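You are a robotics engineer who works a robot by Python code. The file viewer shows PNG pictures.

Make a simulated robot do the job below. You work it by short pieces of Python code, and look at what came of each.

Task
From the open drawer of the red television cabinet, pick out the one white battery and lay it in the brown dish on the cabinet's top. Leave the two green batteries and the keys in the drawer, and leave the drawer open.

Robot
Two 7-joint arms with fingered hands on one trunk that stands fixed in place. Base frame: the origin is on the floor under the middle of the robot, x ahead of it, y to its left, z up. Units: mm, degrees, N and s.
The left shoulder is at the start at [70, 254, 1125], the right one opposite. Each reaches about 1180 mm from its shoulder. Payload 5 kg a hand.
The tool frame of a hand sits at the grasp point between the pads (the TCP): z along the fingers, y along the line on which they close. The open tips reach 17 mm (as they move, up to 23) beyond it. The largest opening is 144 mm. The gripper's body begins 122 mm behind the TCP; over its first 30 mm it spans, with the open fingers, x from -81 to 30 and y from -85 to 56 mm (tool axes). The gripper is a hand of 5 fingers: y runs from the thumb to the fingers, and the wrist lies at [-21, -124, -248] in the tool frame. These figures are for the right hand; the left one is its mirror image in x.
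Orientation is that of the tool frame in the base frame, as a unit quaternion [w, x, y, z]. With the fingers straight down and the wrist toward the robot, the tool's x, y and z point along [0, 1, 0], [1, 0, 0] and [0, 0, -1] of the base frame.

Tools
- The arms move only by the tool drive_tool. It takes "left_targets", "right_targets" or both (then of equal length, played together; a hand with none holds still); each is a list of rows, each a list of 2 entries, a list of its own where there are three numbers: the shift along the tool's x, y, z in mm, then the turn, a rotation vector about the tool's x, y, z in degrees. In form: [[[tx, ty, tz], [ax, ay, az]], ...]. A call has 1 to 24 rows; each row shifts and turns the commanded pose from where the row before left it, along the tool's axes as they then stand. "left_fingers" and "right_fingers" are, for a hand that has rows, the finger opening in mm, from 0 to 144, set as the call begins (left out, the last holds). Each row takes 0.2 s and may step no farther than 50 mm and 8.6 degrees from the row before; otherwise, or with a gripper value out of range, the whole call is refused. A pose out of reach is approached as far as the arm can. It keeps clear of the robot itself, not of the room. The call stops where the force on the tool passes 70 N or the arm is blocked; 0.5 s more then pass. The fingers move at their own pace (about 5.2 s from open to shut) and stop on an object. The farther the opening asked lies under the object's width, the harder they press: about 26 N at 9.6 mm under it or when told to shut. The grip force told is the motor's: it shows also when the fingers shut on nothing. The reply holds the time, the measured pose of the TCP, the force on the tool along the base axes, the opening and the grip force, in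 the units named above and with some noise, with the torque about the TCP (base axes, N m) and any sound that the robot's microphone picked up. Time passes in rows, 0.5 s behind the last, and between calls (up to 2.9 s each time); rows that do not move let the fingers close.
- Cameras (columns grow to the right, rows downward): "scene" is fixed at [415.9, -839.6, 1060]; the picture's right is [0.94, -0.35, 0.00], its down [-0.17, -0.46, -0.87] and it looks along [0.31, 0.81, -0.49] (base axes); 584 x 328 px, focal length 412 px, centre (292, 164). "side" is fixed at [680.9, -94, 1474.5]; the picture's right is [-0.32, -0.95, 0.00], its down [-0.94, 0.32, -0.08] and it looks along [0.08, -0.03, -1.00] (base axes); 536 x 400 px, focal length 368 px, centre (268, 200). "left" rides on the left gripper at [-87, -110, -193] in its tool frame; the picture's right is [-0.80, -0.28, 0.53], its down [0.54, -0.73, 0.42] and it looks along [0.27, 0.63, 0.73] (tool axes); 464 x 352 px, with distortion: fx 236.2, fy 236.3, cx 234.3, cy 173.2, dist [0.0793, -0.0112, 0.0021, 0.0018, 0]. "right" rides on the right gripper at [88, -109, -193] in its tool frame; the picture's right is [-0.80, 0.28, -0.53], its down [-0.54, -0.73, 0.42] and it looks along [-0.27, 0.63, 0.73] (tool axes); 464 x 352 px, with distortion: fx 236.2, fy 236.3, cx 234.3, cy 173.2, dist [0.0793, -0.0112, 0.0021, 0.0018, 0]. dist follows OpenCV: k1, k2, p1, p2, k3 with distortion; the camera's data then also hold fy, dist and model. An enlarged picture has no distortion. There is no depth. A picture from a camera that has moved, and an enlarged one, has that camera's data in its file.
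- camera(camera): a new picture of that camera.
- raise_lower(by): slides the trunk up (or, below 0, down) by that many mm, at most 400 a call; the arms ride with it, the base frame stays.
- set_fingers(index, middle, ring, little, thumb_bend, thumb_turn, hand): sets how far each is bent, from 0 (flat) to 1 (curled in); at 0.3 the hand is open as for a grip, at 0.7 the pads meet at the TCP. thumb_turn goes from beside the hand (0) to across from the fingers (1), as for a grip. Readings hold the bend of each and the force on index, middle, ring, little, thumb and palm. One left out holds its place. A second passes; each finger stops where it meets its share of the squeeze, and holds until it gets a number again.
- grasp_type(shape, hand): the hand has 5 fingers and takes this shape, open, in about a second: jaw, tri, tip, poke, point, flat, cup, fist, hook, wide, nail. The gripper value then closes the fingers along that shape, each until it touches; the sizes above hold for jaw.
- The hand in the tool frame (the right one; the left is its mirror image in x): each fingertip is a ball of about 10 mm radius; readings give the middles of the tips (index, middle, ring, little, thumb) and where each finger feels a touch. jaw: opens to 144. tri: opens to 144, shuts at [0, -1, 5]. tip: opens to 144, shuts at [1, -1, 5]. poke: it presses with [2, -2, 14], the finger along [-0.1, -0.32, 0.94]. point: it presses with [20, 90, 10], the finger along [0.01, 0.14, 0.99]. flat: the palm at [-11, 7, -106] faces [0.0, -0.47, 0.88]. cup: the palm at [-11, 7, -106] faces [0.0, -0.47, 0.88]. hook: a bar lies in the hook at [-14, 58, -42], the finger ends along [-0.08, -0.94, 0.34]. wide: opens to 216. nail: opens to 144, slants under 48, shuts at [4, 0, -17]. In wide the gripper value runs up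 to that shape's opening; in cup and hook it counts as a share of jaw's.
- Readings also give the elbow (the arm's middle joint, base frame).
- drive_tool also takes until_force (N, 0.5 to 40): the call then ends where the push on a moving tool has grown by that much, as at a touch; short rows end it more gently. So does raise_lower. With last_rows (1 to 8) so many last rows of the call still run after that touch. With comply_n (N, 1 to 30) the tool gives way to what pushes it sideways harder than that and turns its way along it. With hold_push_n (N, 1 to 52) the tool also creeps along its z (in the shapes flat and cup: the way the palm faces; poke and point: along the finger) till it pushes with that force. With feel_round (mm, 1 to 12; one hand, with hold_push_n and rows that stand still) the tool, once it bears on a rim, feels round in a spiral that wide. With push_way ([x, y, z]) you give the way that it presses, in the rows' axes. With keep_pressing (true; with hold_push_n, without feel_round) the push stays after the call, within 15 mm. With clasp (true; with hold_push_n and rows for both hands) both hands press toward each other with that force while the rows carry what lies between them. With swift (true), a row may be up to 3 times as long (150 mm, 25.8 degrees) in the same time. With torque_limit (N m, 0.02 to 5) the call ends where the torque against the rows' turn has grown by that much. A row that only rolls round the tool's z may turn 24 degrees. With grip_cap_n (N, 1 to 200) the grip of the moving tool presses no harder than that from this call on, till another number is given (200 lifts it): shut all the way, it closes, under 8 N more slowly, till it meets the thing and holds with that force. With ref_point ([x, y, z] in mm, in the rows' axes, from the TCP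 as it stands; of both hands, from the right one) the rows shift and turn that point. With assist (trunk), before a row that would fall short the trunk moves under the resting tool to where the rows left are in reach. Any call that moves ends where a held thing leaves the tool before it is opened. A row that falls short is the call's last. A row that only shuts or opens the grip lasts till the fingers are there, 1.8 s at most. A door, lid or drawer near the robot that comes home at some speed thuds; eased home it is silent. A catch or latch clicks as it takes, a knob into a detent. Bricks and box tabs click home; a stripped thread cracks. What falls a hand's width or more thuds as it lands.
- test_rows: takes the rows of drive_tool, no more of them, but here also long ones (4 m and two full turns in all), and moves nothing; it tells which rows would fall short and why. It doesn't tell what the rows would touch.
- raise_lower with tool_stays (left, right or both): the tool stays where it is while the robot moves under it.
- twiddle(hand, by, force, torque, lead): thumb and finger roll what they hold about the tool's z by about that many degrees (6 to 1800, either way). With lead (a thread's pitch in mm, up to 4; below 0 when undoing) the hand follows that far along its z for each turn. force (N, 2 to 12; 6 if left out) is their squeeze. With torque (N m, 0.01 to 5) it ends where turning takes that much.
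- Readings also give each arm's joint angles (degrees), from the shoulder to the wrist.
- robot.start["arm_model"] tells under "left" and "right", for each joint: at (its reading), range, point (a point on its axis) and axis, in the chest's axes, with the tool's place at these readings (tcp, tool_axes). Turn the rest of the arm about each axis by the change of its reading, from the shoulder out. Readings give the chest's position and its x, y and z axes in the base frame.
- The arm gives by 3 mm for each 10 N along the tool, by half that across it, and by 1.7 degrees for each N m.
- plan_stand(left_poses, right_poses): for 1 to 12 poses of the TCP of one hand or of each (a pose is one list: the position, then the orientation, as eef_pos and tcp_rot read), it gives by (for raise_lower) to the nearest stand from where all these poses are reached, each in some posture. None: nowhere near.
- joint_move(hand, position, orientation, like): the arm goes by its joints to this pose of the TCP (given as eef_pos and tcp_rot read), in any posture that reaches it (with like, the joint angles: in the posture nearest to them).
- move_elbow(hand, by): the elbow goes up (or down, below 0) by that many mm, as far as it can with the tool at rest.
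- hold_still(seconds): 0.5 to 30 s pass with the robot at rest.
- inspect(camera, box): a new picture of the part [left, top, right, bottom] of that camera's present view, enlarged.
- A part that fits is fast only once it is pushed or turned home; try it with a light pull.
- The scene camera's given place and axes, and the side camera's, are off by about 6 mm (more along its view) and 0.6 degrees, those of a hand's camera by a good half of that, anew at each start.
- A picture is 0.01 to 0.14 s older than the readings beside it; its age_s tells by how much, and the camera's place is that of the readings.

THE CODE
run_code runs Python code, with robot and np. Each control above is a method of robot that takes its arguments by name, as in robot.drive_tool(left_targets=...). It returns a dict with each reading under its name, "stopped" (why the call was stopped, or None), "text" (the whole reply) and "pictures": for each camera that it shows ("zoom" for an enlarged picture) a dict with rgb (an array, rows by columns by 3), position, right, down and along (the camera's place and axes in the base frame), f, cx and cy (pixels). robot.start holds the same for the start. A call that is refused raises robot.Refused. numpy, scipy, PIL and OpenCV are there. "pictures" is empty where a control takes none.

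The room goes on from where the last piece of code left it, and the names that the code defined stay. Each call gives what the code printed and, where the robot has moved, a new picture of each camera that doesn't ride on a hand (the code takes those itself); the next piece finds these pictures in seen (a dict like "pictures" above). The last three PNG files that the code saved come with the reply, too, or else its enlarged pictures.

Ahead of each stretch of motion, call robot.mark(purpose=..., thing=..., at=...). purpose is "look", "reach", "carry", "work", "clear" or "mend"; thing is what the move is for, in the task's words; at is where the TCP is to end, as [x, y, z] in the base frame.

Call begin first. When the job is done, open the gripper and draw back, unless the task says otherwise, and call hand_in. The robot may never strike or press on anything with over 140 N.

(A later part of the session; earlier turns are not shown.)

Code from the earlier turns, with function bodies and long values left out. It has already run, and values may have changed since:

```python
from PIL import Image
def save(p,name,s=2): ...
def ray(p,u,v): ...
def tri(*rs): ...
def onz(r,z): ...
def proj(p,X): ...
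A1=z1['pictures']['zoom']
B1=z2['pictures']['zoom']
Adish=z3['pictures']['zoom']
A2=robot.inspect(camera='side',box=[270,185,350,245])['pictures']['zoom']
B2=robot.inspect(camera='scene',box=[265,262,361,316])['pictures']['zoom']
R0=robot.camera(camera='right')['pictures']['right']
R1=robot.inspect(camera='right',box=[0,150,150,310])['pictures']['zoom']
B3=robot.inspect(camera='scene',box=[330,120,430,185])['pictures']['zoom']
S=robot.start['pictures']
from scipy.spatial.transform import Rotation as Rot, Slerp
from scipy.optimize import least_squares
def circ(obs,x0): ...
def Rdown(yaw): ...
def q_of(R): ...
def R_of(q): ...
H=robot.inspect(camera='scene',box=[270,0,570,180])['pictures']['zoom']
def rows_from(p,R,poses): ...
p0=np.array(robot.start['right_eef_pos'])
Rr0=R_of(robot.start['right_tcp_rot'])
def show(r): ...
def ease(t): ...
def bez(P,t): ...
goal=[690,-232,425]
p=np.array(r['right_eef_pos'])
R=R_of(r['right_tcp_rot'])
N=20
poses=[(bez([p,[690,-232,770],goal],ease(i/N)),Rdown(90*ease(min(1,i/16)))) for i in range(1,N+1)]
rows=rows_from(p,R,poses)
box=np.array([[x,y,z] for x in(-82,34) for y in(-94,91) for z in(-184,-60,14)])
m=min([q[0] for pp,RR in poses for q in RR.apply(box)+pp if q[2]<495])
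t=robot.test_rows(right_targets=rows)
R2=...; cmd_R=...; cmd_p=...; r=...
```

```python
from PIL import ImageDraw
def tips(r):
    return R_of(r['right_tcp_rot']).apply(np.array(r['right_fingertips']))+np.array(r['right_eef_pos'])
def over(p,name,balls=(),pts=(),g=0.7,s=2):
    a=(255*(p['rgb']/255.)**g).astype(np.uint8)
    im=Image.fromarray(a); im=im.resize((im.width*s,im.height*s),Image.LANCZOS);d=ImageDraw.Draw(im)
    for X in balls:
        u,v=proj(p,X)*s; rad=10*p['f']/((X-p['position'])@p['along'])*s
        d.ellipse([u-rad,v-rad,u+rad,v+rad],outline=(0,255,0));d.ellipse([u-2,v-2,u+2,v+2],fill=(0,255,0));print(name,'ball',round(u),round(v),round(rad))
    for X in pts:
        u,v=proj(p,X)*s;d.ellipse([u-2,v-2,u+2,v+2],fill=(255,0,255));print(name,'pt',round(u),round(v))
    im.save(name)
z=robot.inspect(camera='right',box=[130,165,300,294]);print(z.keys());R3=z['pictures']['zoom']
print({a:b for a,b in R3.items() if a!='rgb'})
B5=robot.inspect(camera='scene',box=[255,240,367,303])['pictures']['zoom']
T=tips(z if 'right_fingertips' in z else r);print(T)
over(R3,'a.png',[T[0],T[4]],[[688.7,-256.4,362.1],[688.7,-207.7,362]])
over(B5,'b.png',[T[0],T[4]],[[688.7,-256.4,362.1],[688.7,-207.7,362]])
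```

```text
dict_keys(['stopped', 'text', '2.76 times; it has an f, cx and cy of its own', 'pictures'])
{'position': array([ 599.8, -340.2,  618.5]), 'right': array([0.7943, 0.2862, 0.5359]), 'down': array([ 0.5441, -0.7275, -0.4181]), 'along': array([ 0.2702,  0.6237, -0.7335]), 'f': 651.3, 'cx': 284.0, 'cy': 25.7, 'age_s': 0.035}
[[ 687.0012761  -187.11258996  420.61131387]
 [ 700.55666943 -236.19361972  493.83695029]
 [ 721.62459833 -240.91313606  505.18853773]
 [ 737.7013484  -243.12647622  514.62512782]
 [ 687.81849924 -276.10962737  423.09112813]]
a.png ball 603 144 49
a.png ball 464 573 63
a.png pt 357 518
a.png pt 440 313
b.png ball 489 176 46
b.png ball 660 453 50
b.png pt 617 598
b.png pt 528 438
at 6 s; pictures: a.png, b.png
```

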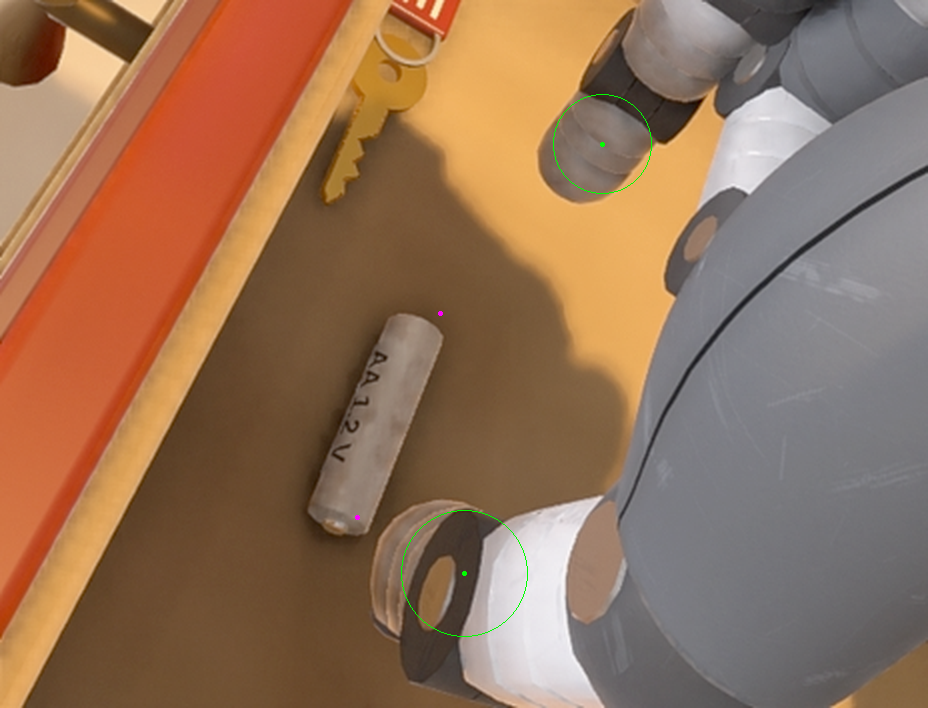

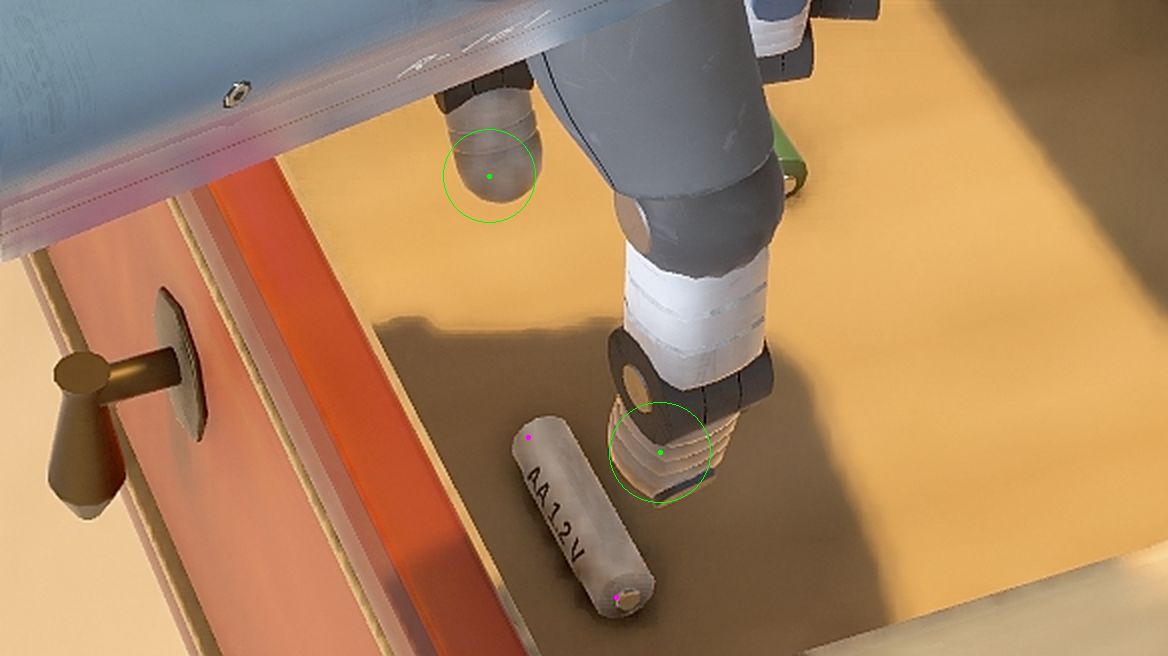

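```python
def camR(p): return np.array([p['right'],p['down'],p['along']]).T
Rc_t=Rr0.as_matrix().T@camR(S['right']); pc_t=Rr0.inv().apply(S['right']['position']-p0);print(pc_t)
def tcp_from(p):
    R=Rot.from_matrix(camR(p)@Rc_t.T);return p['position']-R.apply(pc_t),R
ps=[tcp_from(robot.camera(camera='right')['pictures']['right']) for i in range(4)]
for a,b in ps+[tcp_from(R3)]: print(a.round(1),np.round(q_of(b),4))
pn,Rn=tcp_from(R3)
Tn=Rn.apply(np.array(r['right_fingertips']))+pn; T0=tips(robot.start)
obs=[('plus','side',A2,644/2,361/2,1.5),('plus','scene',B2,611/2,431/2,1),('plus','scene',B5,628/2,601/2,1),('plus','right',R1,140/2,364/2,1),('plus','right',R3,336/2,527/2,1),
('minus','side',A2,441/2,430/2,1.5),('minus','scene',B2,508/2,245/2,1.5),('minus','right',R3,415/2,333/2,1.5),('minus','scene',B5,539/2,441/2,1.5),
('key','side',A2,404/2,590/2,1.5),('key','right',R3,328/2,203/2,1.5),
('cl','side',A1,137,349,2),('cl','scene',B1,113,55,2),('cl','right',R2,498/2,127/2,1.5),
('cr','side',A1,456,243,2),('cr','scene',B2,520/2,545/2,4),('cr','right',R1,291/2,585/2,2),
('top','side',S['side'],379,127,1.5),('top','scene',B1,544,205,2),('top','right',R1,753/2,184/2,2),
('g1','side',A2,99/2,153/2,1.5),('g1','scene',B1,281.5,166,1),('g1','right',R1,72/2,126/2,1)]
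known=[(Tn[0],'right',R3,583/2,158/2,2),(Tn[4],'right',R3,433/2,578/2,5),(Tn[0],'scene',B5,499/2,159/2,2),(Tn[4],'scene',B5,666/2,443/2,4),
(T0[4],'scene',H,270/2,595/2,2.5),(T0[0],'scene',H,679/2,506/2,2),(T0[1],'scene',H,730/2,543/2,2),(T0[2],'scene',H,789/2,554/2,2),(T0[3],'scene',H,852/2,509/2,2),
(T0[0],'side',S['side'],454,122,2),(T0[4],'side',S['side'],490,205,2),(T0[1],'right',R0,514/2,348/2,1.5),(T0[0],'right',R0,484/2,328/2,1.5)]
names=sorted({o[0] for o in obs});cams=['scene','side','right']
X0={n:tri(*[ray(o[2],o[3],o[4]) for o in obs if o[0]==n])[0] for n in names}
def fix(p,e):
    C=camR(p);C2=C@Rot.from_rotvec(np.radians(e[3:])).as_matrix();q=dict(p)
    q['position']=p['position']+C@e[:3];q['right'],q['down'],q['along']=C2.T;return q
def unpack(x): return {c:x[6*i:6*i+6] for i,c in enumerate(cams)},{n:x[18+3*i:21+3*i] for i,n in enumerate(names)}
def res(x):
    E,X=unpack(x);o=[]
    for c in cams: o+=list(E[c]/(np.array([5,5,8,.5,.5,.5])*(.6 if c=='right' else 1)))
    for n,c,p,u,v,s in obs: o+=list((proj(fix(p,E[c]),X[n])-[u,v])/s)
    for P,c,p,u,v,s in known: o+=list((proj(fix(p,E[c]),P)-[u,v])/s)
    return np.array(o)
sol=least_squares(res,np.concatenate([np.zeros(18)]+[X0[n] for n in names]))
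E,X=unpack(sol.x);_,SD=unpack(np.sqrt(np.diag(np.linalg.inv(sol.jac.T@sol.jac))))
for c in cams: print(c,E[c].round(2))
for n in names: print(n,X[n].round(1),SD[n].round(1))
print(sol.fun[18:].reshape(-1,2).round(1).tolist())
Ad,Bd=fix(Adish,E['side']),fix(B3,E['scene'])
rim=[ray(Ad,*q) for q in [(116,205),(397,203),(256,65),(258,342)]]+[ray(Bd,q[0]/2,q[1]/2) for q in [(540,175),(870,345),(600,461),(350,200),(300,365),(800,425),(760,226)]]
flo=[ray(Ad,*q) for q in [(156,212),(365,212),(260,110),(261,315)]]+[ray(Bd,q[0]/2,q[1]/2) for q in [(520,276),(326,355),(782,405),(700,318),(400,292)]]
print('rim',circ(rim,[920,-45,575,70]));print('floor',circ(flo,[920,-45,555,55]))
print(Tn[[0,4]])
```

```text
[  87.8453356  -108.3        -192.65226968]
[ 687.9 -232.7  425.6] [ 9.e-04 -2.e-04  1.e+00 -2.e-03]
[ 687.9 -232.7  425.6] [ 9.e-04 -2.e-04  1.e+00 -2.e-03]
[ 687.9 -232.7  425.6] [ 9.e-04 -2.e-04  1.e+00 -2.e-03]
[ 687.9 -232.7  425.6] [ 9.e-04 -2.e-04  1.e+00 -2.e-03]
[ 687.9 -232.7  425.6] [ 9.e-04 -2.e-04  1.e+00 -2.e-03]
scene [ 1.18 -2.06 -3.53 -0.41 -0.14 -0.15]
side [ 0.29 -1.49 -3.81  0.23 -0.14 -0.14]
right [ 2.77 -0.53 -3.61  0.02  0.06 -0.12]
cl [621.  -60.9 476.9] [1.4 2.8 2.5]
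cr [ 621.  -378.5  482.2] [1.1 1.3 2.6]
g1 [ 776.7 -153.8  353.5] [1.3 1.8 2.9]
key [ 659.7 -188.2  346.1] [0.9 1.7 2.9]
minus [ 691.3 -207.8  351.6] [0.9 1.6 2.5]
plus [ 691.6 -256.4  351.8] [0.9 1.3 2.3]
top [ 844.6 -448.9  548.1] [2.2 1.6 3. ]
[[-0.7, 0.2], [-0.2, 0.4], [-0.1, -0.8], [0.6, 0.3], [-0.1, 0.4], [0.3, 0.1], [0.0, 0.6], [0.5, -0.9], [0.3, -0.1], [0.0, -0.3], [-0.2, -0.2], [-0.0, 0.6], [0.5, 0.4], [0.3, -0.1], [-0.1, -0.2], [0.5, -0.1], [-0.4, 0.6], [0.1, 0.7], [0.3, -0.1], [-0.2, -0.0], [0.2, -0.1], [-0.1, 0.3], [-0.3, -0.4], [0.0, -0.4], [1.0, 0.2], [-0.6, 0.1], [0.0, -1.0], [-0.5, 0.1], [0.7, -0.2], [0.7, -0.7], [-0.7, -0.2], [-0.2, 0.6], [-0.5, -0.6], [1.1, 0.2], [-0.5, 1.1], [-0.8, 0.4]]
rim (array([940.2, -59.8, 576.6,  75. ]), array([-0.4, -0.6, -0.6,  0.1,  0.7,  0.1,  1.1, -0.2, -0.3, -0.1,  0.3]))
floor (array([940.2, -59.2, 555.8,  56.6]), array([ 0. ,  0. , -0. , -0.1,  0.3, -0.3,  0.4, -0.7,  0.3]))
[[ 687.63890276 -188.58148941  418.88104621]
 [ 688.66709199 -277.57098957  421.54594559]]
at 6 s; pictures: none, as the robot has not moved
```

```python
mid=Tn[[0,4]].mean(0)
d=np.array([691.5,-232.0,363])-mid;print(d)
Rg=cmd_R*Rot.from_rotvec(np.radians([-1.6,0,0]))
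robot.mark(purpose='reach',thing='white battery',at=[691.5,-232,360])
N=7;sl=Slerp([0,1],Rot.concatenate([cmd_R,Rg]))
poses=[(cmd_p+d*np.array([ease(min(1,i/4))]*2+[ease(i/N)]),sl(ease(min(1,i/5)))) for i in range(1,N+1)]
r=robot.drive_tool(right_targets=rows_from(cmd_p,cmd_R,poses));show(r)
cmd_p,cmd_R=poses[-1]
R4=robot.inspect(camera='right',box=[160,170,300,290])['pictures']['zoom']
B6=robot.inspect(camera='scene',box=[255,255,367,318])['pictures']['zoom']
pn,Rn=tcp_from(R4);Tn=Rn.apply(np.array(r['right_fingertips']))+pn;print(pn,Tn[[0,4]])
over(fix(R4,E['right']),'a.png',Tn[[0,4]],[X['plus'],X['minus']])
over(fix(B6,E['scene']),'b.png',Tn[[0,4]],[X['plus'],X['minus']])
```

```text
[  3.34700263   1.07623949 -57.2134959 ]
stopped None
t 7.9
right_eef_pos [690.3, -229.6, 369.0]
right_tcp_rot [-0.001, -0.001, 1.0, 0.011]
right_contact_force [0.3, -0.2, -0.1]
right_wrist_torque [0.0, 0.02, -0.01]
right_opening 65.9
right_gripper_force 0.1
right_shape tip
right_bend [0.51, 0.93, 0.95, 0.96, 0.53, 1.0]
right_finger forces [0.0, 0.0, 0.1, 0.0, 0.1, 0.0]
right_fingertips [[0.3, 44.1, 6.5], [-13.5, -5.1, -66.6], [-34.6, -9.8, -77.9], [-50.7, -12.0, -87.3], [-0.7, -44.9, 4.2]]
right_joint angles [32.7, 28.1, -45.6, 57.2, 85.4, -65.0, -89.2]
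right_elbow [321.7, -450.8, 781.5]
chest position [4.7, 0.1, 1124.3]
[ 691.88081149 -230.8673397   367.41065629] [[ 691.43416484 -186.63001402  361.93256142]
 [ 692.65650888 -275.65663461  362.17067971]]
a.png ball 506 134 53
a.png ball 354 598 67
a.png pt 358 488
a.png pt 444 243
b.png ball 505 185 44
b.png ball 671 474 48
b.png pt 628 443
b.png pt 540 285
at 8 s; pictures: scene, side, a.png, b.png
```

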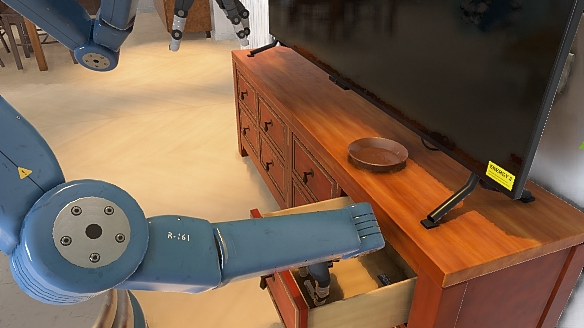

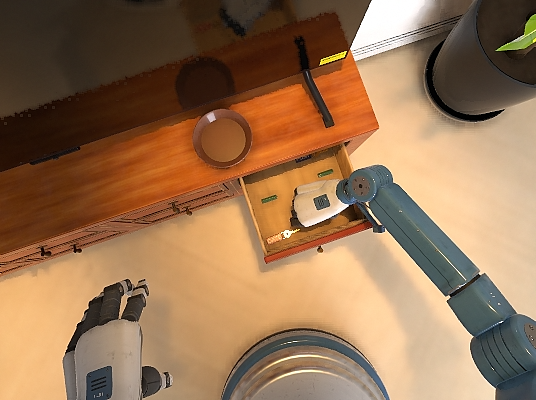

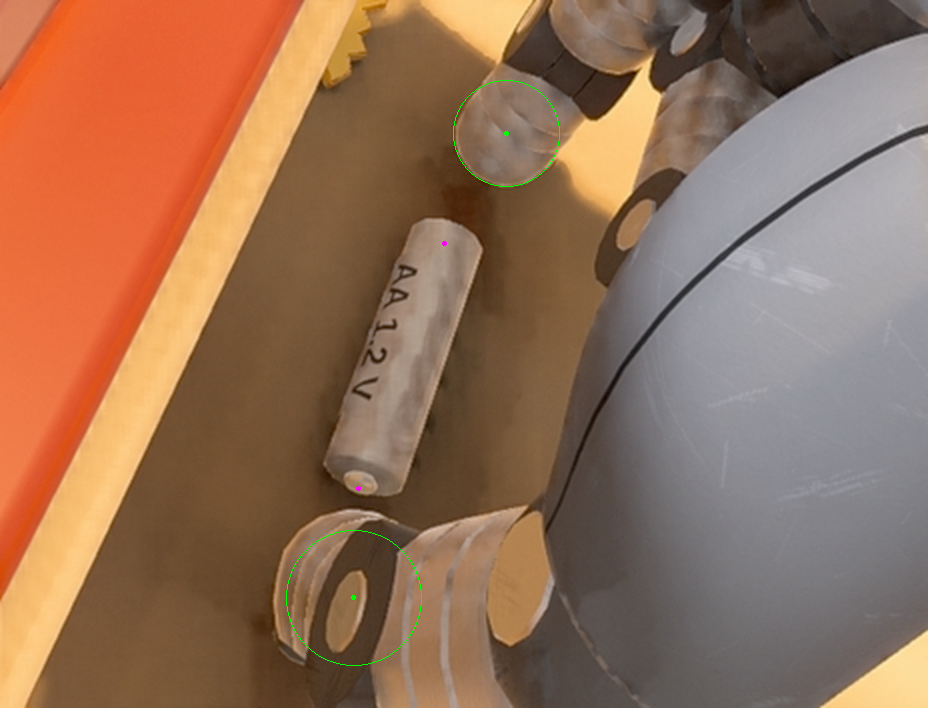

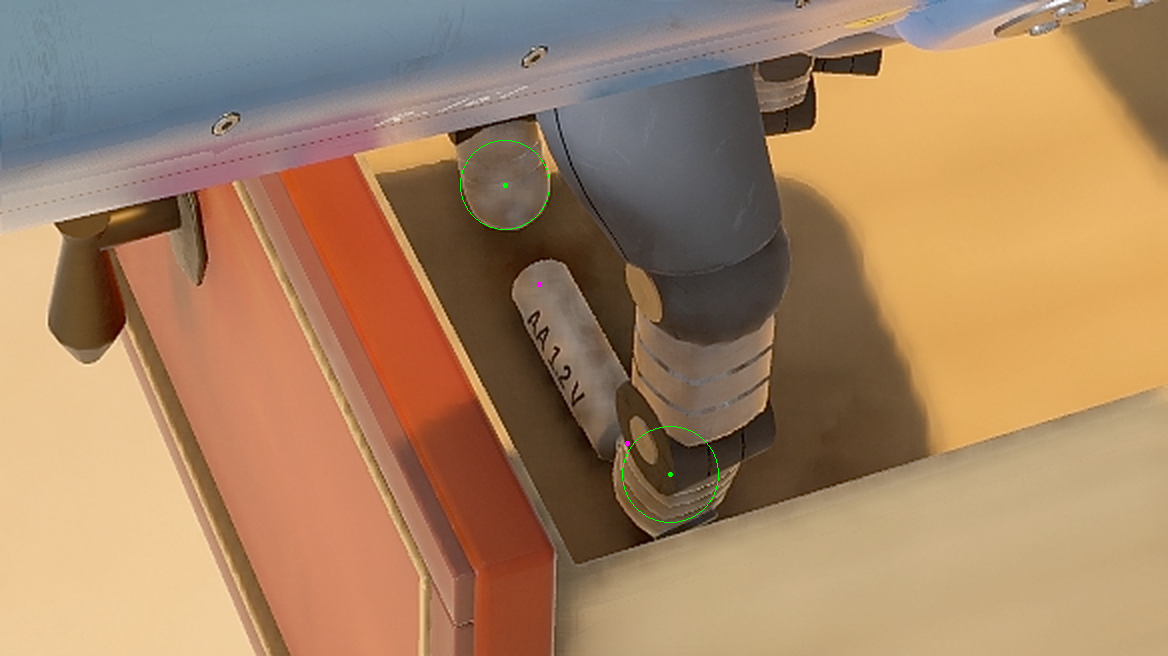

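```python
robot.mark(purpose='reach',thing='white battery',at=[691.5,-231.5,360])
st=[Rn.inv().apply([-0.12 if i<3 else 0,-0.15 if i<3 else 0,-1.2]).tolist() for i in range(11)]
r=robot.drive_tool(right_targets=[[s,[0,0,0]] for s in st],until_force=2);show(r);print(r['text'][:300])
R5=robot.inspect(camera='right',box=[160,170,300,290])['pictures']['zoom']
B7=robot.inspect(camera='scene',box=[255,255,367,318])['pictures']['zoom']
pn,Rn=tcp_from(R5);Tn=Rn.apply(np.array(r['right_fingertips']))+pn;print(pn,Tn[[0,4]])
over(fix(R5,E['right']),'a.png',Tn[[0,4]],[X['plus'],X['minus']])
over(fix(B7,E['scene']),'b.png',Tn[[0,4]],[X['plus'],X['minus']])
```

```text
stopped stopped in row 5 (right hand): the force on the tool changed by as much as was asked; the commanded pose now lies on the row's line, as far along as the tool got
t 9.4
right_eef_pos [691.5, -230.4, 365.0]
right_tcp_rot [-0.002, -0.001, 1.0, 0.01]
right_contact_force [-0.1, 0.3, 2.2]
right_wrist_torque [-0.07, -0.02, -0.04]
right_opening 66.0
right_gripper_force 0.1
right_shape tip
right_bend [0.51, 0.93, 0.95, 0.96, 0.53, 1.0]
right_finger forces [0.1, 0.1, 0.1, 0.0, 1.0, 0.1]
right_fingertips [[0.3, 44.1, 6.5], [-13.5, -5.1, -66.6], [-34.6, -9.8, -77.9], [-50.7, -12.0, -87.3], [1.1, -46.2, 4.0]]
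right_touch [None, None, None, None, [5.4, -51.7, 16.5]]
right_joint angles [32.6, 27.9, -45.6, 56.8, 85.2, -64.9, -89.5]
right_elbow [317.0, -449.8, 780.1]
chest position [4.7, 0.1, 1124.3]
t: 9.4
left_eef_pos: [581.4, 153.8, 828.0]
left_tcp_rot: [-0.002, 0.707, 0.707, 0.0]
left_contact_force: [-0.5, -0.5, 0.4]
left_wrist_torque: [-0.03, 0.01, 0.02]
left_opening: 143.5
left_gripper_force: 0.1
left_shape: jaw
left_bend: [0.3, 0.3, 0.3, 0.3, 0.3, 0.97]
left_finger forces: [0.0, 0.0, 0.1,
[ 691.56321603 -231.59735571  364.36666557] [[ 691.0543289  -187.37116763  358.80471251]
 [ 690.61681755 -277.70632221  359.39499204]]
a.png ball 506 134 53
a.png ball 341 601 68
a.png pt 370 481
a.png pt 456 235
b.png ball 505 198 44
b.png ball 665 494 48
b.png pt 628 443
b.png pt 540 285
at 9 s; pictures: scene, side, a.png, b.png
```

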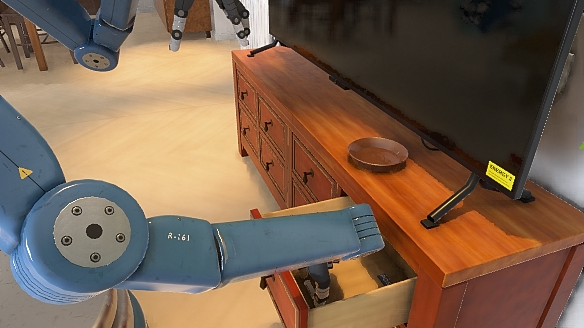

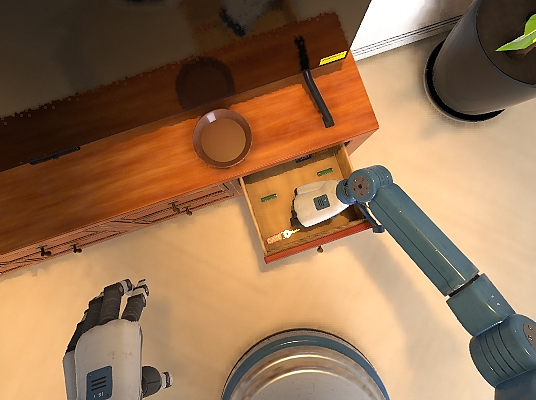

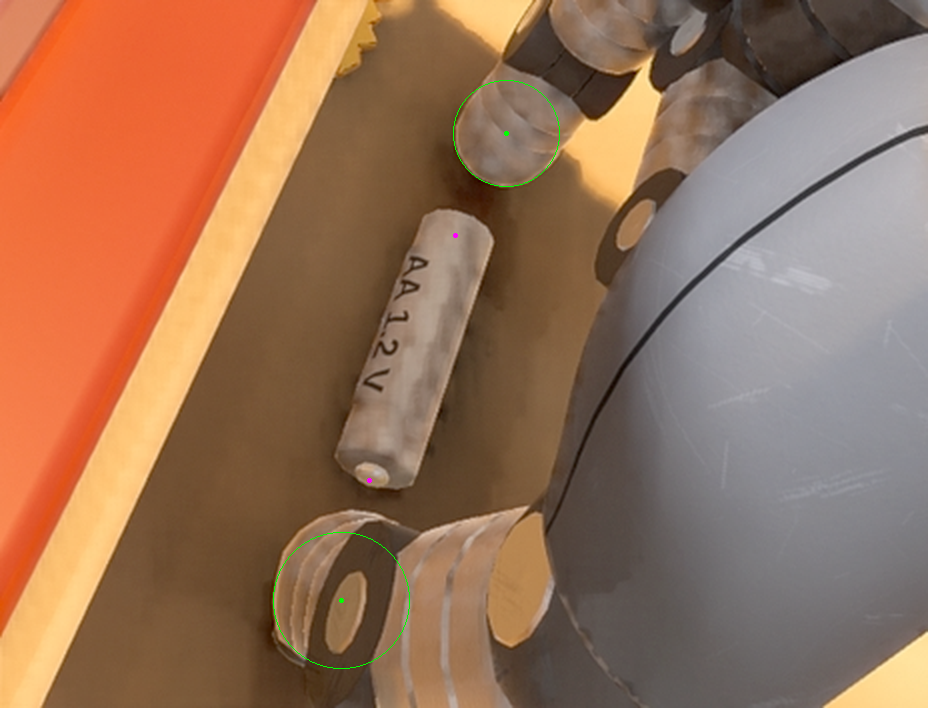

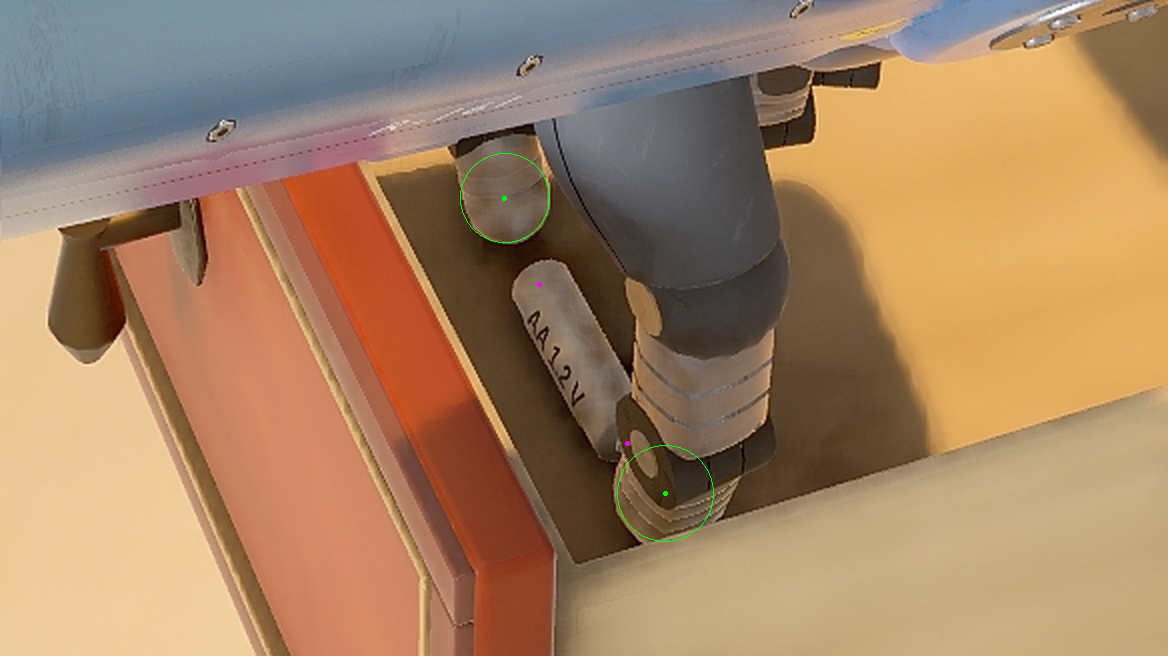

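```python
robot.mark(purpose='reach',thing='white battery',at=[691.5,-231.5,364])
Z=[[0,0,0],[0,0,0]]
r=robot.drive_tool(right_targets=[[[0,0,0.1],[0.9,0,0]]]+[Z]*6,right_fingers=0,grip_cap_n=6);show(r)
def look(box=[160,170,300,290],sbox=[255,255,367,318],pts=None):
    global Rz,Bz,pn,Rn,Tn
    Rz=robot.inspect(camera='right',box=box)['pictures']['zoom']
    Bz=robot.inspect(camera='scene',box=sbox)['pictures']['zoom']
    pn,Rn=tcp_from(Rz);Tn=Rn.apply(np.array(r['right_fingertips']))+pn;print(pn,Tn[[0,4]])
    pts=[X['plus'],X['minus']] if pts is None else pts
    over(fix(Rz,E['right']),'a.png',Tn[[0,4]],pts)
    over(fix(Bz,E['scene']),'b.png',Tn[[0,4]],pts)
look()
```

```text
stopped None
t 11.3
right_eef_pos [691.3, -230.7, 364.9]
right_tcp_rot [0.0, -0.001, 1.0, 0.004]
right_contact_force [-0.1, 0.3, 0.3]
right_mean force [-0.02, 0.08, 1.07]
right_wrist_torque [-0.05, 0.0, -0.01]
right_opening 45.9
right_gripper_force 5.9
right_shape tip
right_bend [0.57, 0.97, 0.99, 1.0, 0.57, 1.0]
right_finger forces [5.0, 0.0, 0.0, 0.0, 5.7, 0.0]
right_fingertips [[0.0, 32.6, 6.2], [-11.9, -5.4, -76.0], [-34.5, -9.7, -86.0], [-51.4, -10.4, -93.9], [1.1, -34.9, 3.9]]
right_touch [[0.4, 23.9, 5.8], None, None, None, [0.3, -27.8, 7.2]]
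right_joint angles [32.6, 28.1, -45.9, 57.4, 84.5, -64.5, -88.7]
right_elbow [317.1, -451.0, 780.3]
chest position [4.7, 0.1, 1124.3]
[ 690.99225214 -232.18250891  363.86496011] [[ 690.89776388 -199.5334785   357.92931477]
 [ 689.99716022 -267.05286398  359.68188361]]
a.png ball 491 183 55
a.png ball 367 528 66
a.png pt 374 478
a.png pt 461 232
b.png ball 525 239 45
b.png ball 642 456 48
b.png pt 628 443
b.png pt 540 285
at 11 s; pictures: scene, side, a.png, b.png
```

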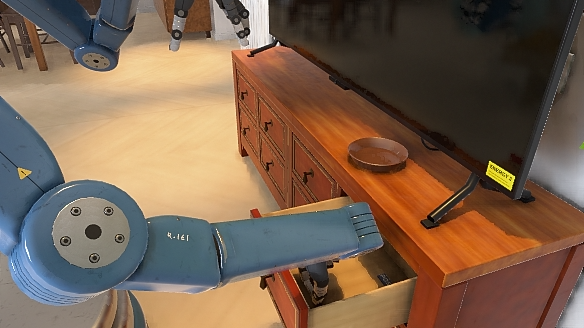

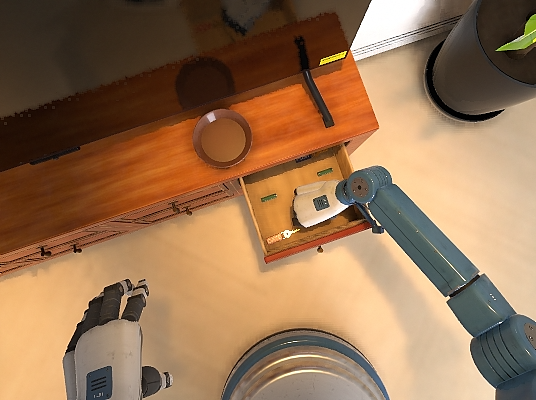

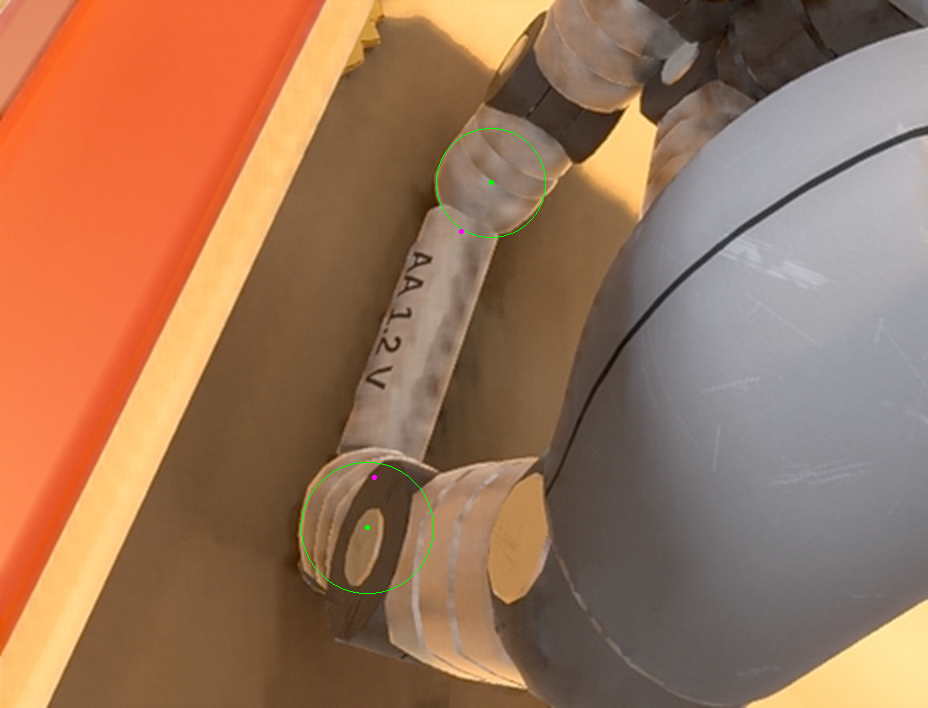

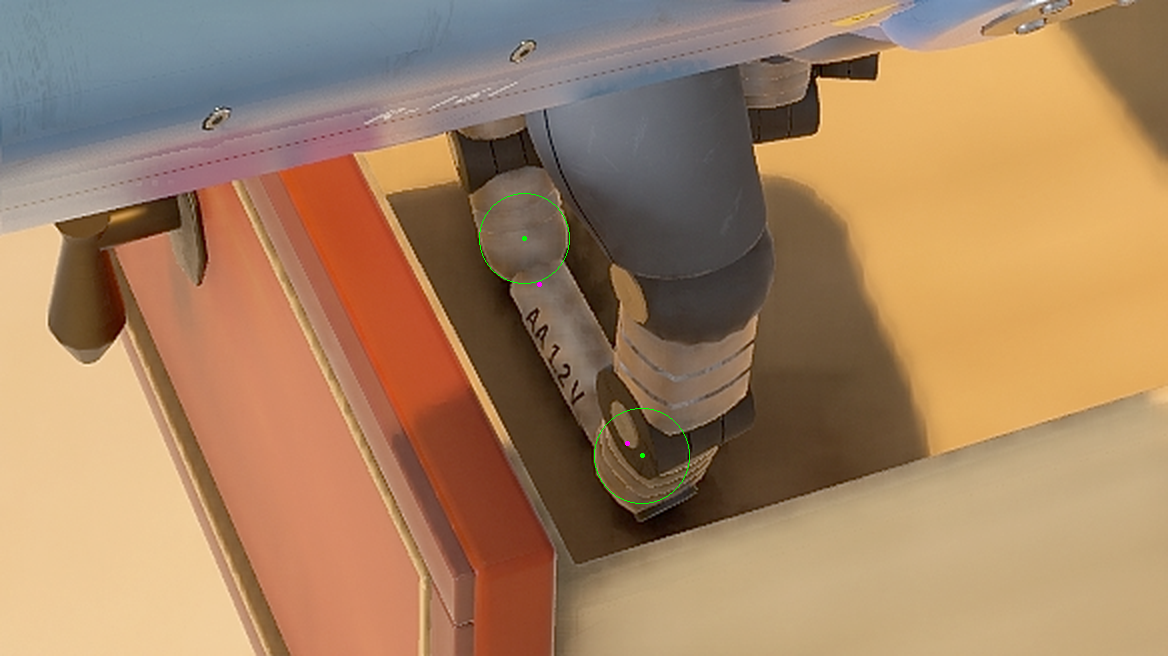

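```python
def plane(p,a,b):
    o,d1=ray(p,*a);_,d2=ray(p,*b);n=np.cross(d1,d2);return n,n@o
n1,c1=plane(Ad,(0,101),(300,5));n2,c2=plane(Bd,(745/2,0),(1168/2,295/2))
for y in(-200,-60,50):
    print('TV lower edge at y',y,np.linalg.solve([[n1[0],n1[2]],[n2[0],n2[2]]],[c1-n1[1]*y,c2-n2[1]*y]).round(1))
print('tv label',tri(ray(fix(H,E['scene']),872/2,634/2),ray(fix(R0,E['right']),381/2,190/2),ray(fix(S['side'],E['side']),333,58)))
Rplace=Rot.from_rotvec(np.radians([0,-22,0]))*Rn
print('tool z',Rplace.apply([0,0,1]).round(2),'wrist',Rplace.apply([-21,-124,-248]).round())
print(robot.test_rows(right_targets=rows_from(pn,Rn,[(pn+[0,0,200],Rn),([811,-146,634],Rplace),([932,-60,630],Rplace),([932,-60,570],Rplace)]))['text'])
robot.mark(purpose='carry',thing='white battery',at=[932,-60,575])
up=Rn.inv().apply([0,0,1])
r=robot.drive_tool(right_targets=[[(up*s).tolist(),[0,0,0]] for s in(3,6,8,10,10)]);show(r)
look(sbox=[255,240,367,303],pts=[])
```

```text
TV lower edge at y -200 [1013.6  629.8]
TV lower edge at y -60 [1014.2  630.4]
TV lower edge at y 50 [1014.6  631. ]
tv label (array([1011.3, -361.6,  663.2]), [1.2, 1.8, 1.1])
tool z [ 0.37  0.01 -0.93] wrist [ -73. -126.  237.]
every row is in reach
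right fingertips at the last pose, as now bent (base frame): [[935.0, -28.0, 566.0], [916.0, -66.0, 646.0], [933.0, -71.0, 664.0], [945.0, -72.0, 678.0], [935.0, -95.0, 567.0]]
stopped None
t 12.8
right_eef_pos [692.5, -231.3, 402.8]
right_tcp_rot [0.0, -0.001, 1.0, 0.004]
right_contact_force [0.1, -0.2, -0.5]
right_wrist_torque [0.06, 0.02, -0.02]
right_opening 45.2
right_gripper_force 5.8
right_shape tip
right_bend [0.57, 1.0, 1.0, 1.0, 0.57, 1.0]
right_finger forces [5.1, 0.1, 0.1, 0.0, 4.9, 0.0]
right_fingertips [[0.0, 32.6, 6.2], [-11.4, -3.4, -83.0], [-36.0, -7.3, -92.7], [-52.5, -7.8, -99.9], [1.1, -34.9, 3.9]]
right_touch [[-0.3, 24.4, 6.1], None, None, None, [0.1, -26.4, 5.5]]
right_joint angles [32.5, 30.8, -45.4, 63.9, 83.9, -66.2, -84.0]
right_elbow [314.4, -471.3, 786.6]
chest position [4.7, 0.0, 1124.3]
[ 693.90797326 -231.6445528   401.5601435 ] [[ 693.81011926 -198.99103785  395.64927332]
 [ 692.90588258 -266.5116572   397.35171807]]
a.png ball 491 183 55
a.png ball 367 528 66
b.png ball 539 264 46
b.png ball 660 477 49
at 13 s; pictures: scene, side, a.png, b.png
```

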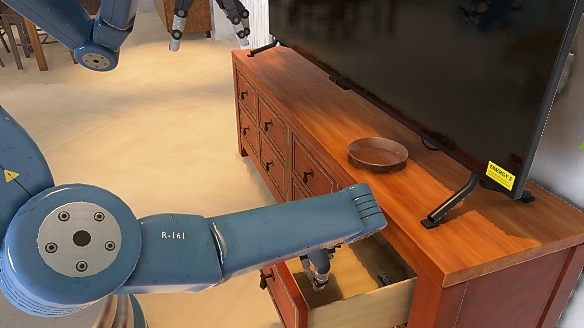

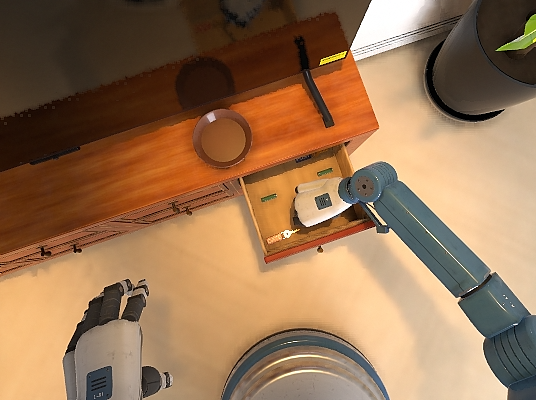

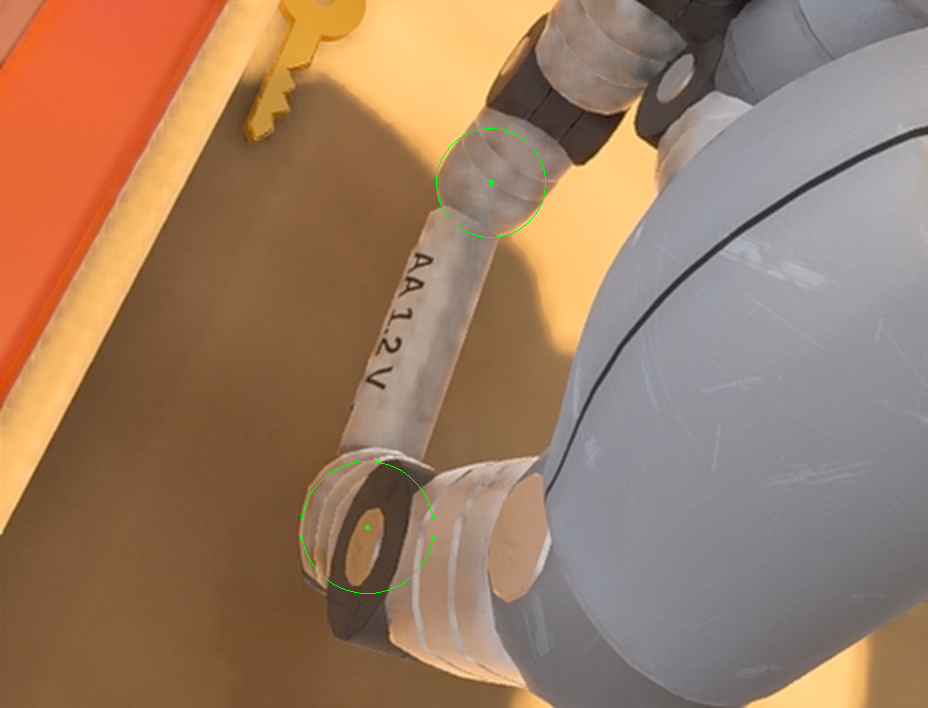

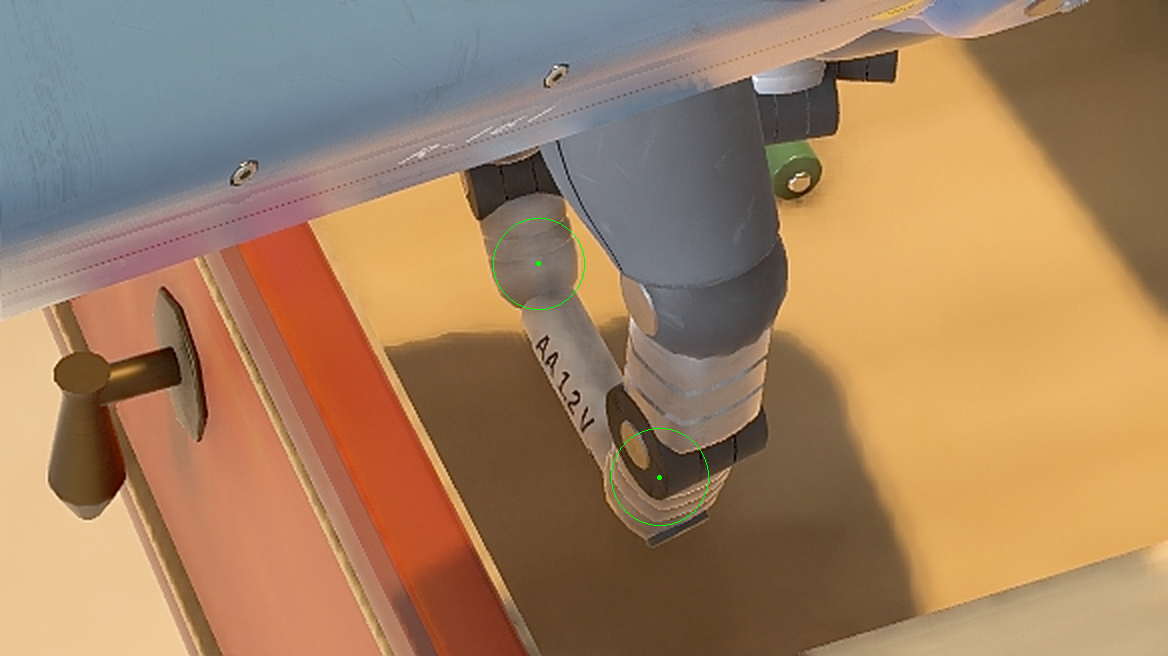

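```python
goal=np.array([929,-58,596.])
robot.mark(purpose='carry',thing='white battery',at=goal.tolist())
N=22;sl=Slerp([0,1],Rot.concatenate([Rn,Rplace]))
poses=[]
for i in range(1,N+1):
    t=ease(i/N)
    poses.append((bez([pn,[pn[0],pn[1],660],[goal[0]-10,goal[1],700],goal],t),sl(ease(np.clip((t-0.12)/0.55,0,1)))))
rows=rows_from(pn,Rn,poses)
hand=np.array([[x,y,z] for x in(-82,34) for y in(-85,78) for z in(-184,-120)]+[[x,y,-50] for x in(-75,25) for y in(-75,78)]+[[x,y,18] for x in(-12,12) for y in(-50,48)])
allp=np.vstack([RR.apply(hand)+pp for pp,RR in poses])
mx=allp[:,0].max();lo=allp[allp[:,0]>830][:,2].min()
print(max(np.linalg.norm(a) for a,b in rows),max(np.linalg.norm(b) for a,b in rows),'max x',mx,'lowest over the top',lo)
t=robot.test_rows(right_targets=rows);print(t['text'])
if mx<995 and lo>568 and 'every row' in t['text']:
    r=robot.drive_tool(right_targets=rows);show(r)
    look(box=[120,130,330,320],sbox=[325,115,437,178],pts=[[940.2,-59.2,556.5]])
```

```text
34.0341474736777 4.002051089813952 max x 980.2155125212723 lowest over the top 574.4940710779192
every row is in reach
right fingertips at the last pose, as now bent (base frame): [[929.0, -26.0, 592.0], [907.0, -62.0, 678.0], [924.0, -66.0, 696.0], [939.0, -67.0, 710.0], [929.0, -93.0, 593.0]]
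stopped None
t 17.4
right_eef_pos [928.0, -59.2, 596.9]
right_tcp_rot [0.189, -0.001, 0.982, 0.003]
right_contact_force [-0.1, -0.1, -0.9]
right_wrist_torque [0.03, -0.05, 0.0]
right_opening 44.7
right_gripper_force 6.0
right_shape tip
right_bend [0.57, 1.0, 1.0, 1.0, 0.57, 1.0]
right_finger forces [5.7, 0.0, 0.0, 0.0, 5.5, 0.0]
right_fingertips [[0.0, 32.6, 6.2], [-11.4, -3.4, -83.0], [-35.9, -5.8, -92.9], [-52.5, -7.8, -99.9], [-1.6, -35.0, 4.1]]
right_touch [[-0.2, 23.8, 6.5], None, None, None, [0.0, -26.3, 5.7]]
right_joint angles [52.3, 14.2, -45.9, 54.0, 72.2, -58.7, -81.4]
right_elbow [446.8, -344.7, 865.6]
chest position [7.0, -0.7, 1124.5]
[929.71476375 -59.53934224 598.10282886] [[931.88164095 -26.89450216 592.55133722]
 [932.87281313 -94.50549774 594.67285895]]
a.png ball 500 268 35
a.png ball 430 493 42
a.png pt 386 388
b.png ball 456 260 41
b.png ball 607 373 43
b.png pt 539 442
at 17 s; pictures: scene, side, a.png, b.png
```

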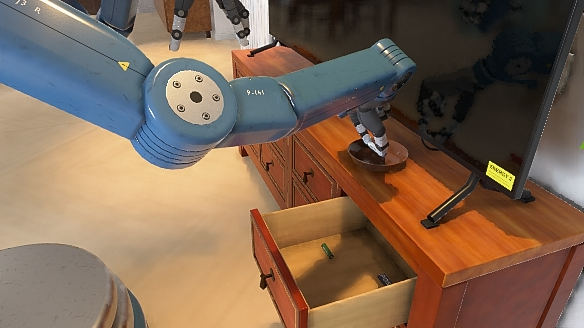

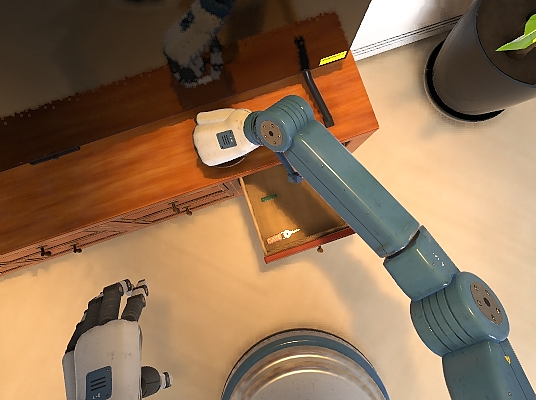

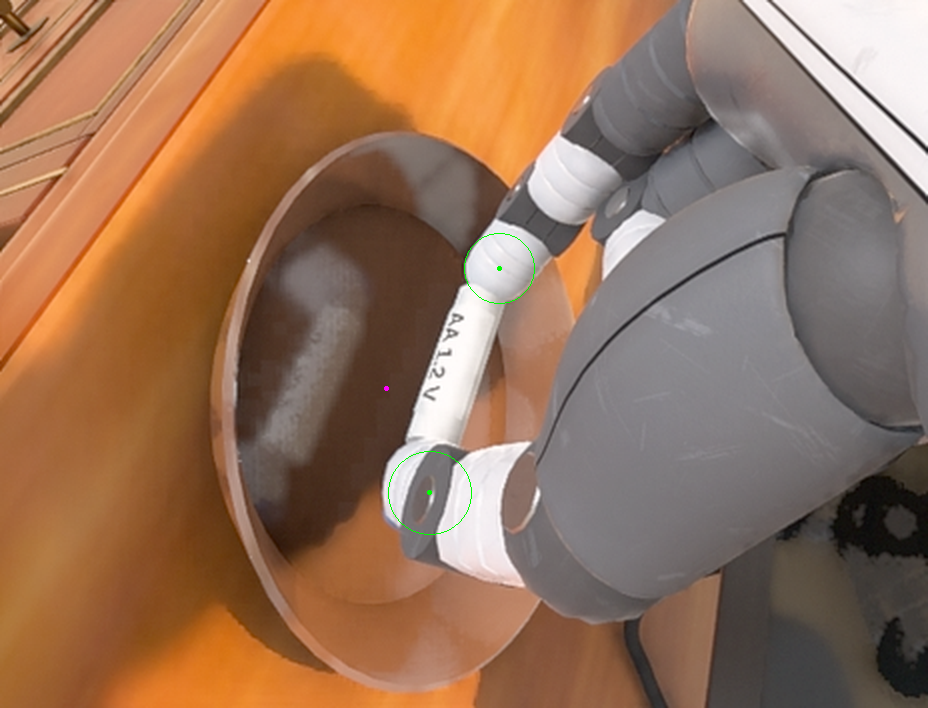

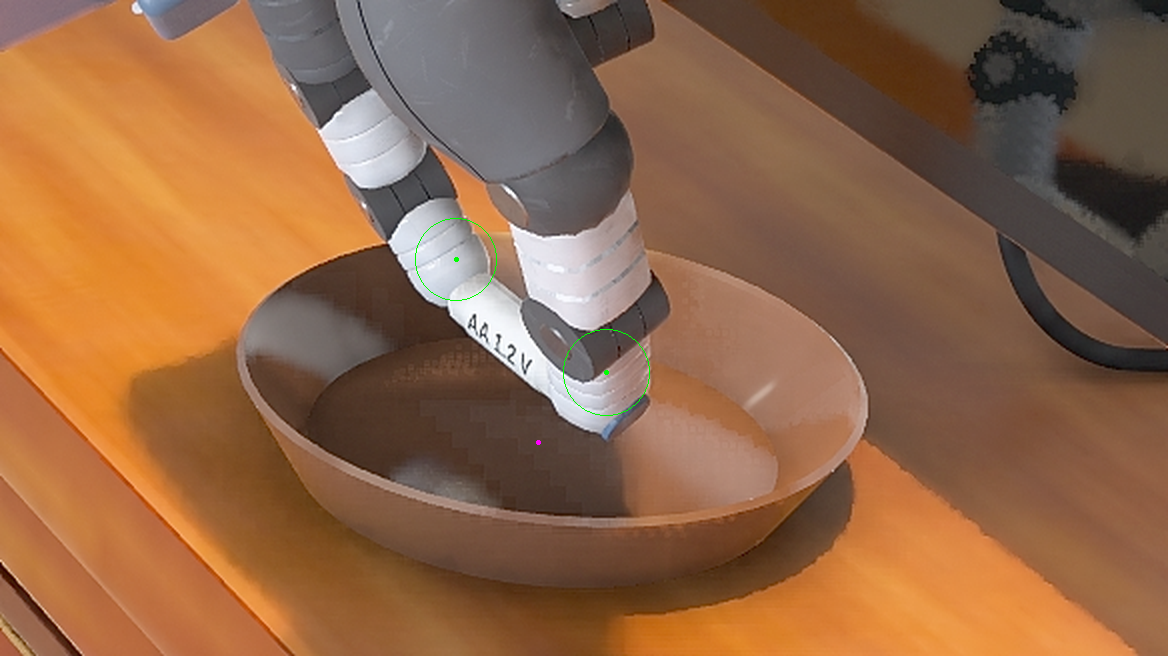

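```python
robot.mark(purpose='carry',thing='white battery',at=[933,-58,574])
st=[[1,.5,-4],[1,.5,-5],[1,.5,-4],[.5,0,-3],[0,0,-2]]+[[0,0,-1.2]]*11
r=robot.drive_tool(right_targets=[[Rn.inv().apply(s).tolist(),[0,0,0]] for s in st],until_force=2);show(r)
look(box=[120,130,330,320],sbox=[325,115,437,178],pts=[[940.2,-59.2,556.5]])
```

```text
stopped stopped in row 11 (right hand): the force on the tool changed by as much as was asked; the commanded pose now lies on the row's line, as far along as the tool got
t 20.0
right_eef_pos [931.2, -56.4, 575.6]
right_tcp_rot [0.189, -0.001, 0.982, 0.002]
right_contact_force [0.6, -0.7, 1.4]
right_wrist_torque [-0.03, -0.01, 0.02]
right_opening 45.7
right_gripper_force 5.6
right_shape tip
right_bend [0.57, 1.0, 1.0, 1.0, 0.56, 1.0]
right_finger forces [6.1, 0.1, 0.0, 0.0, 7.4, 0.0]
right_fingertips [[0.0, 32.6, 6.2], [-11.4, -3.4, -83.0], [-35.9, -5.8, -92.9], [-52.5, -7.8, -99.9], [-0.2, -35.8, 4.5]]
right_touch [[-0.6, 24.9, 6.2], None, None, None, [1.8, -28.0, 6.7]]
right_joint angles [52.0, 12.7, -45.6, 50.3, 72.5, -57.3, -84.2]
right_elbow [448.4, -332.8, 857.8]
chest position [6.8, -0.7, 1124.5]
[932.23929352 -56.24601191 575.58007629] [[934.31249086 -23.6080008  569.95316915]
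 [934.34754661 -92.01547548 571.33381384]]
a.png ball 500 269 35
a.png ball 423 494 42
a.png pt 436 390
b.png ball 450 334 40
b.png ball 596 454 42
b.png pt 539 442
at 20 s; pictures: scene, side, a.png, b.png
```

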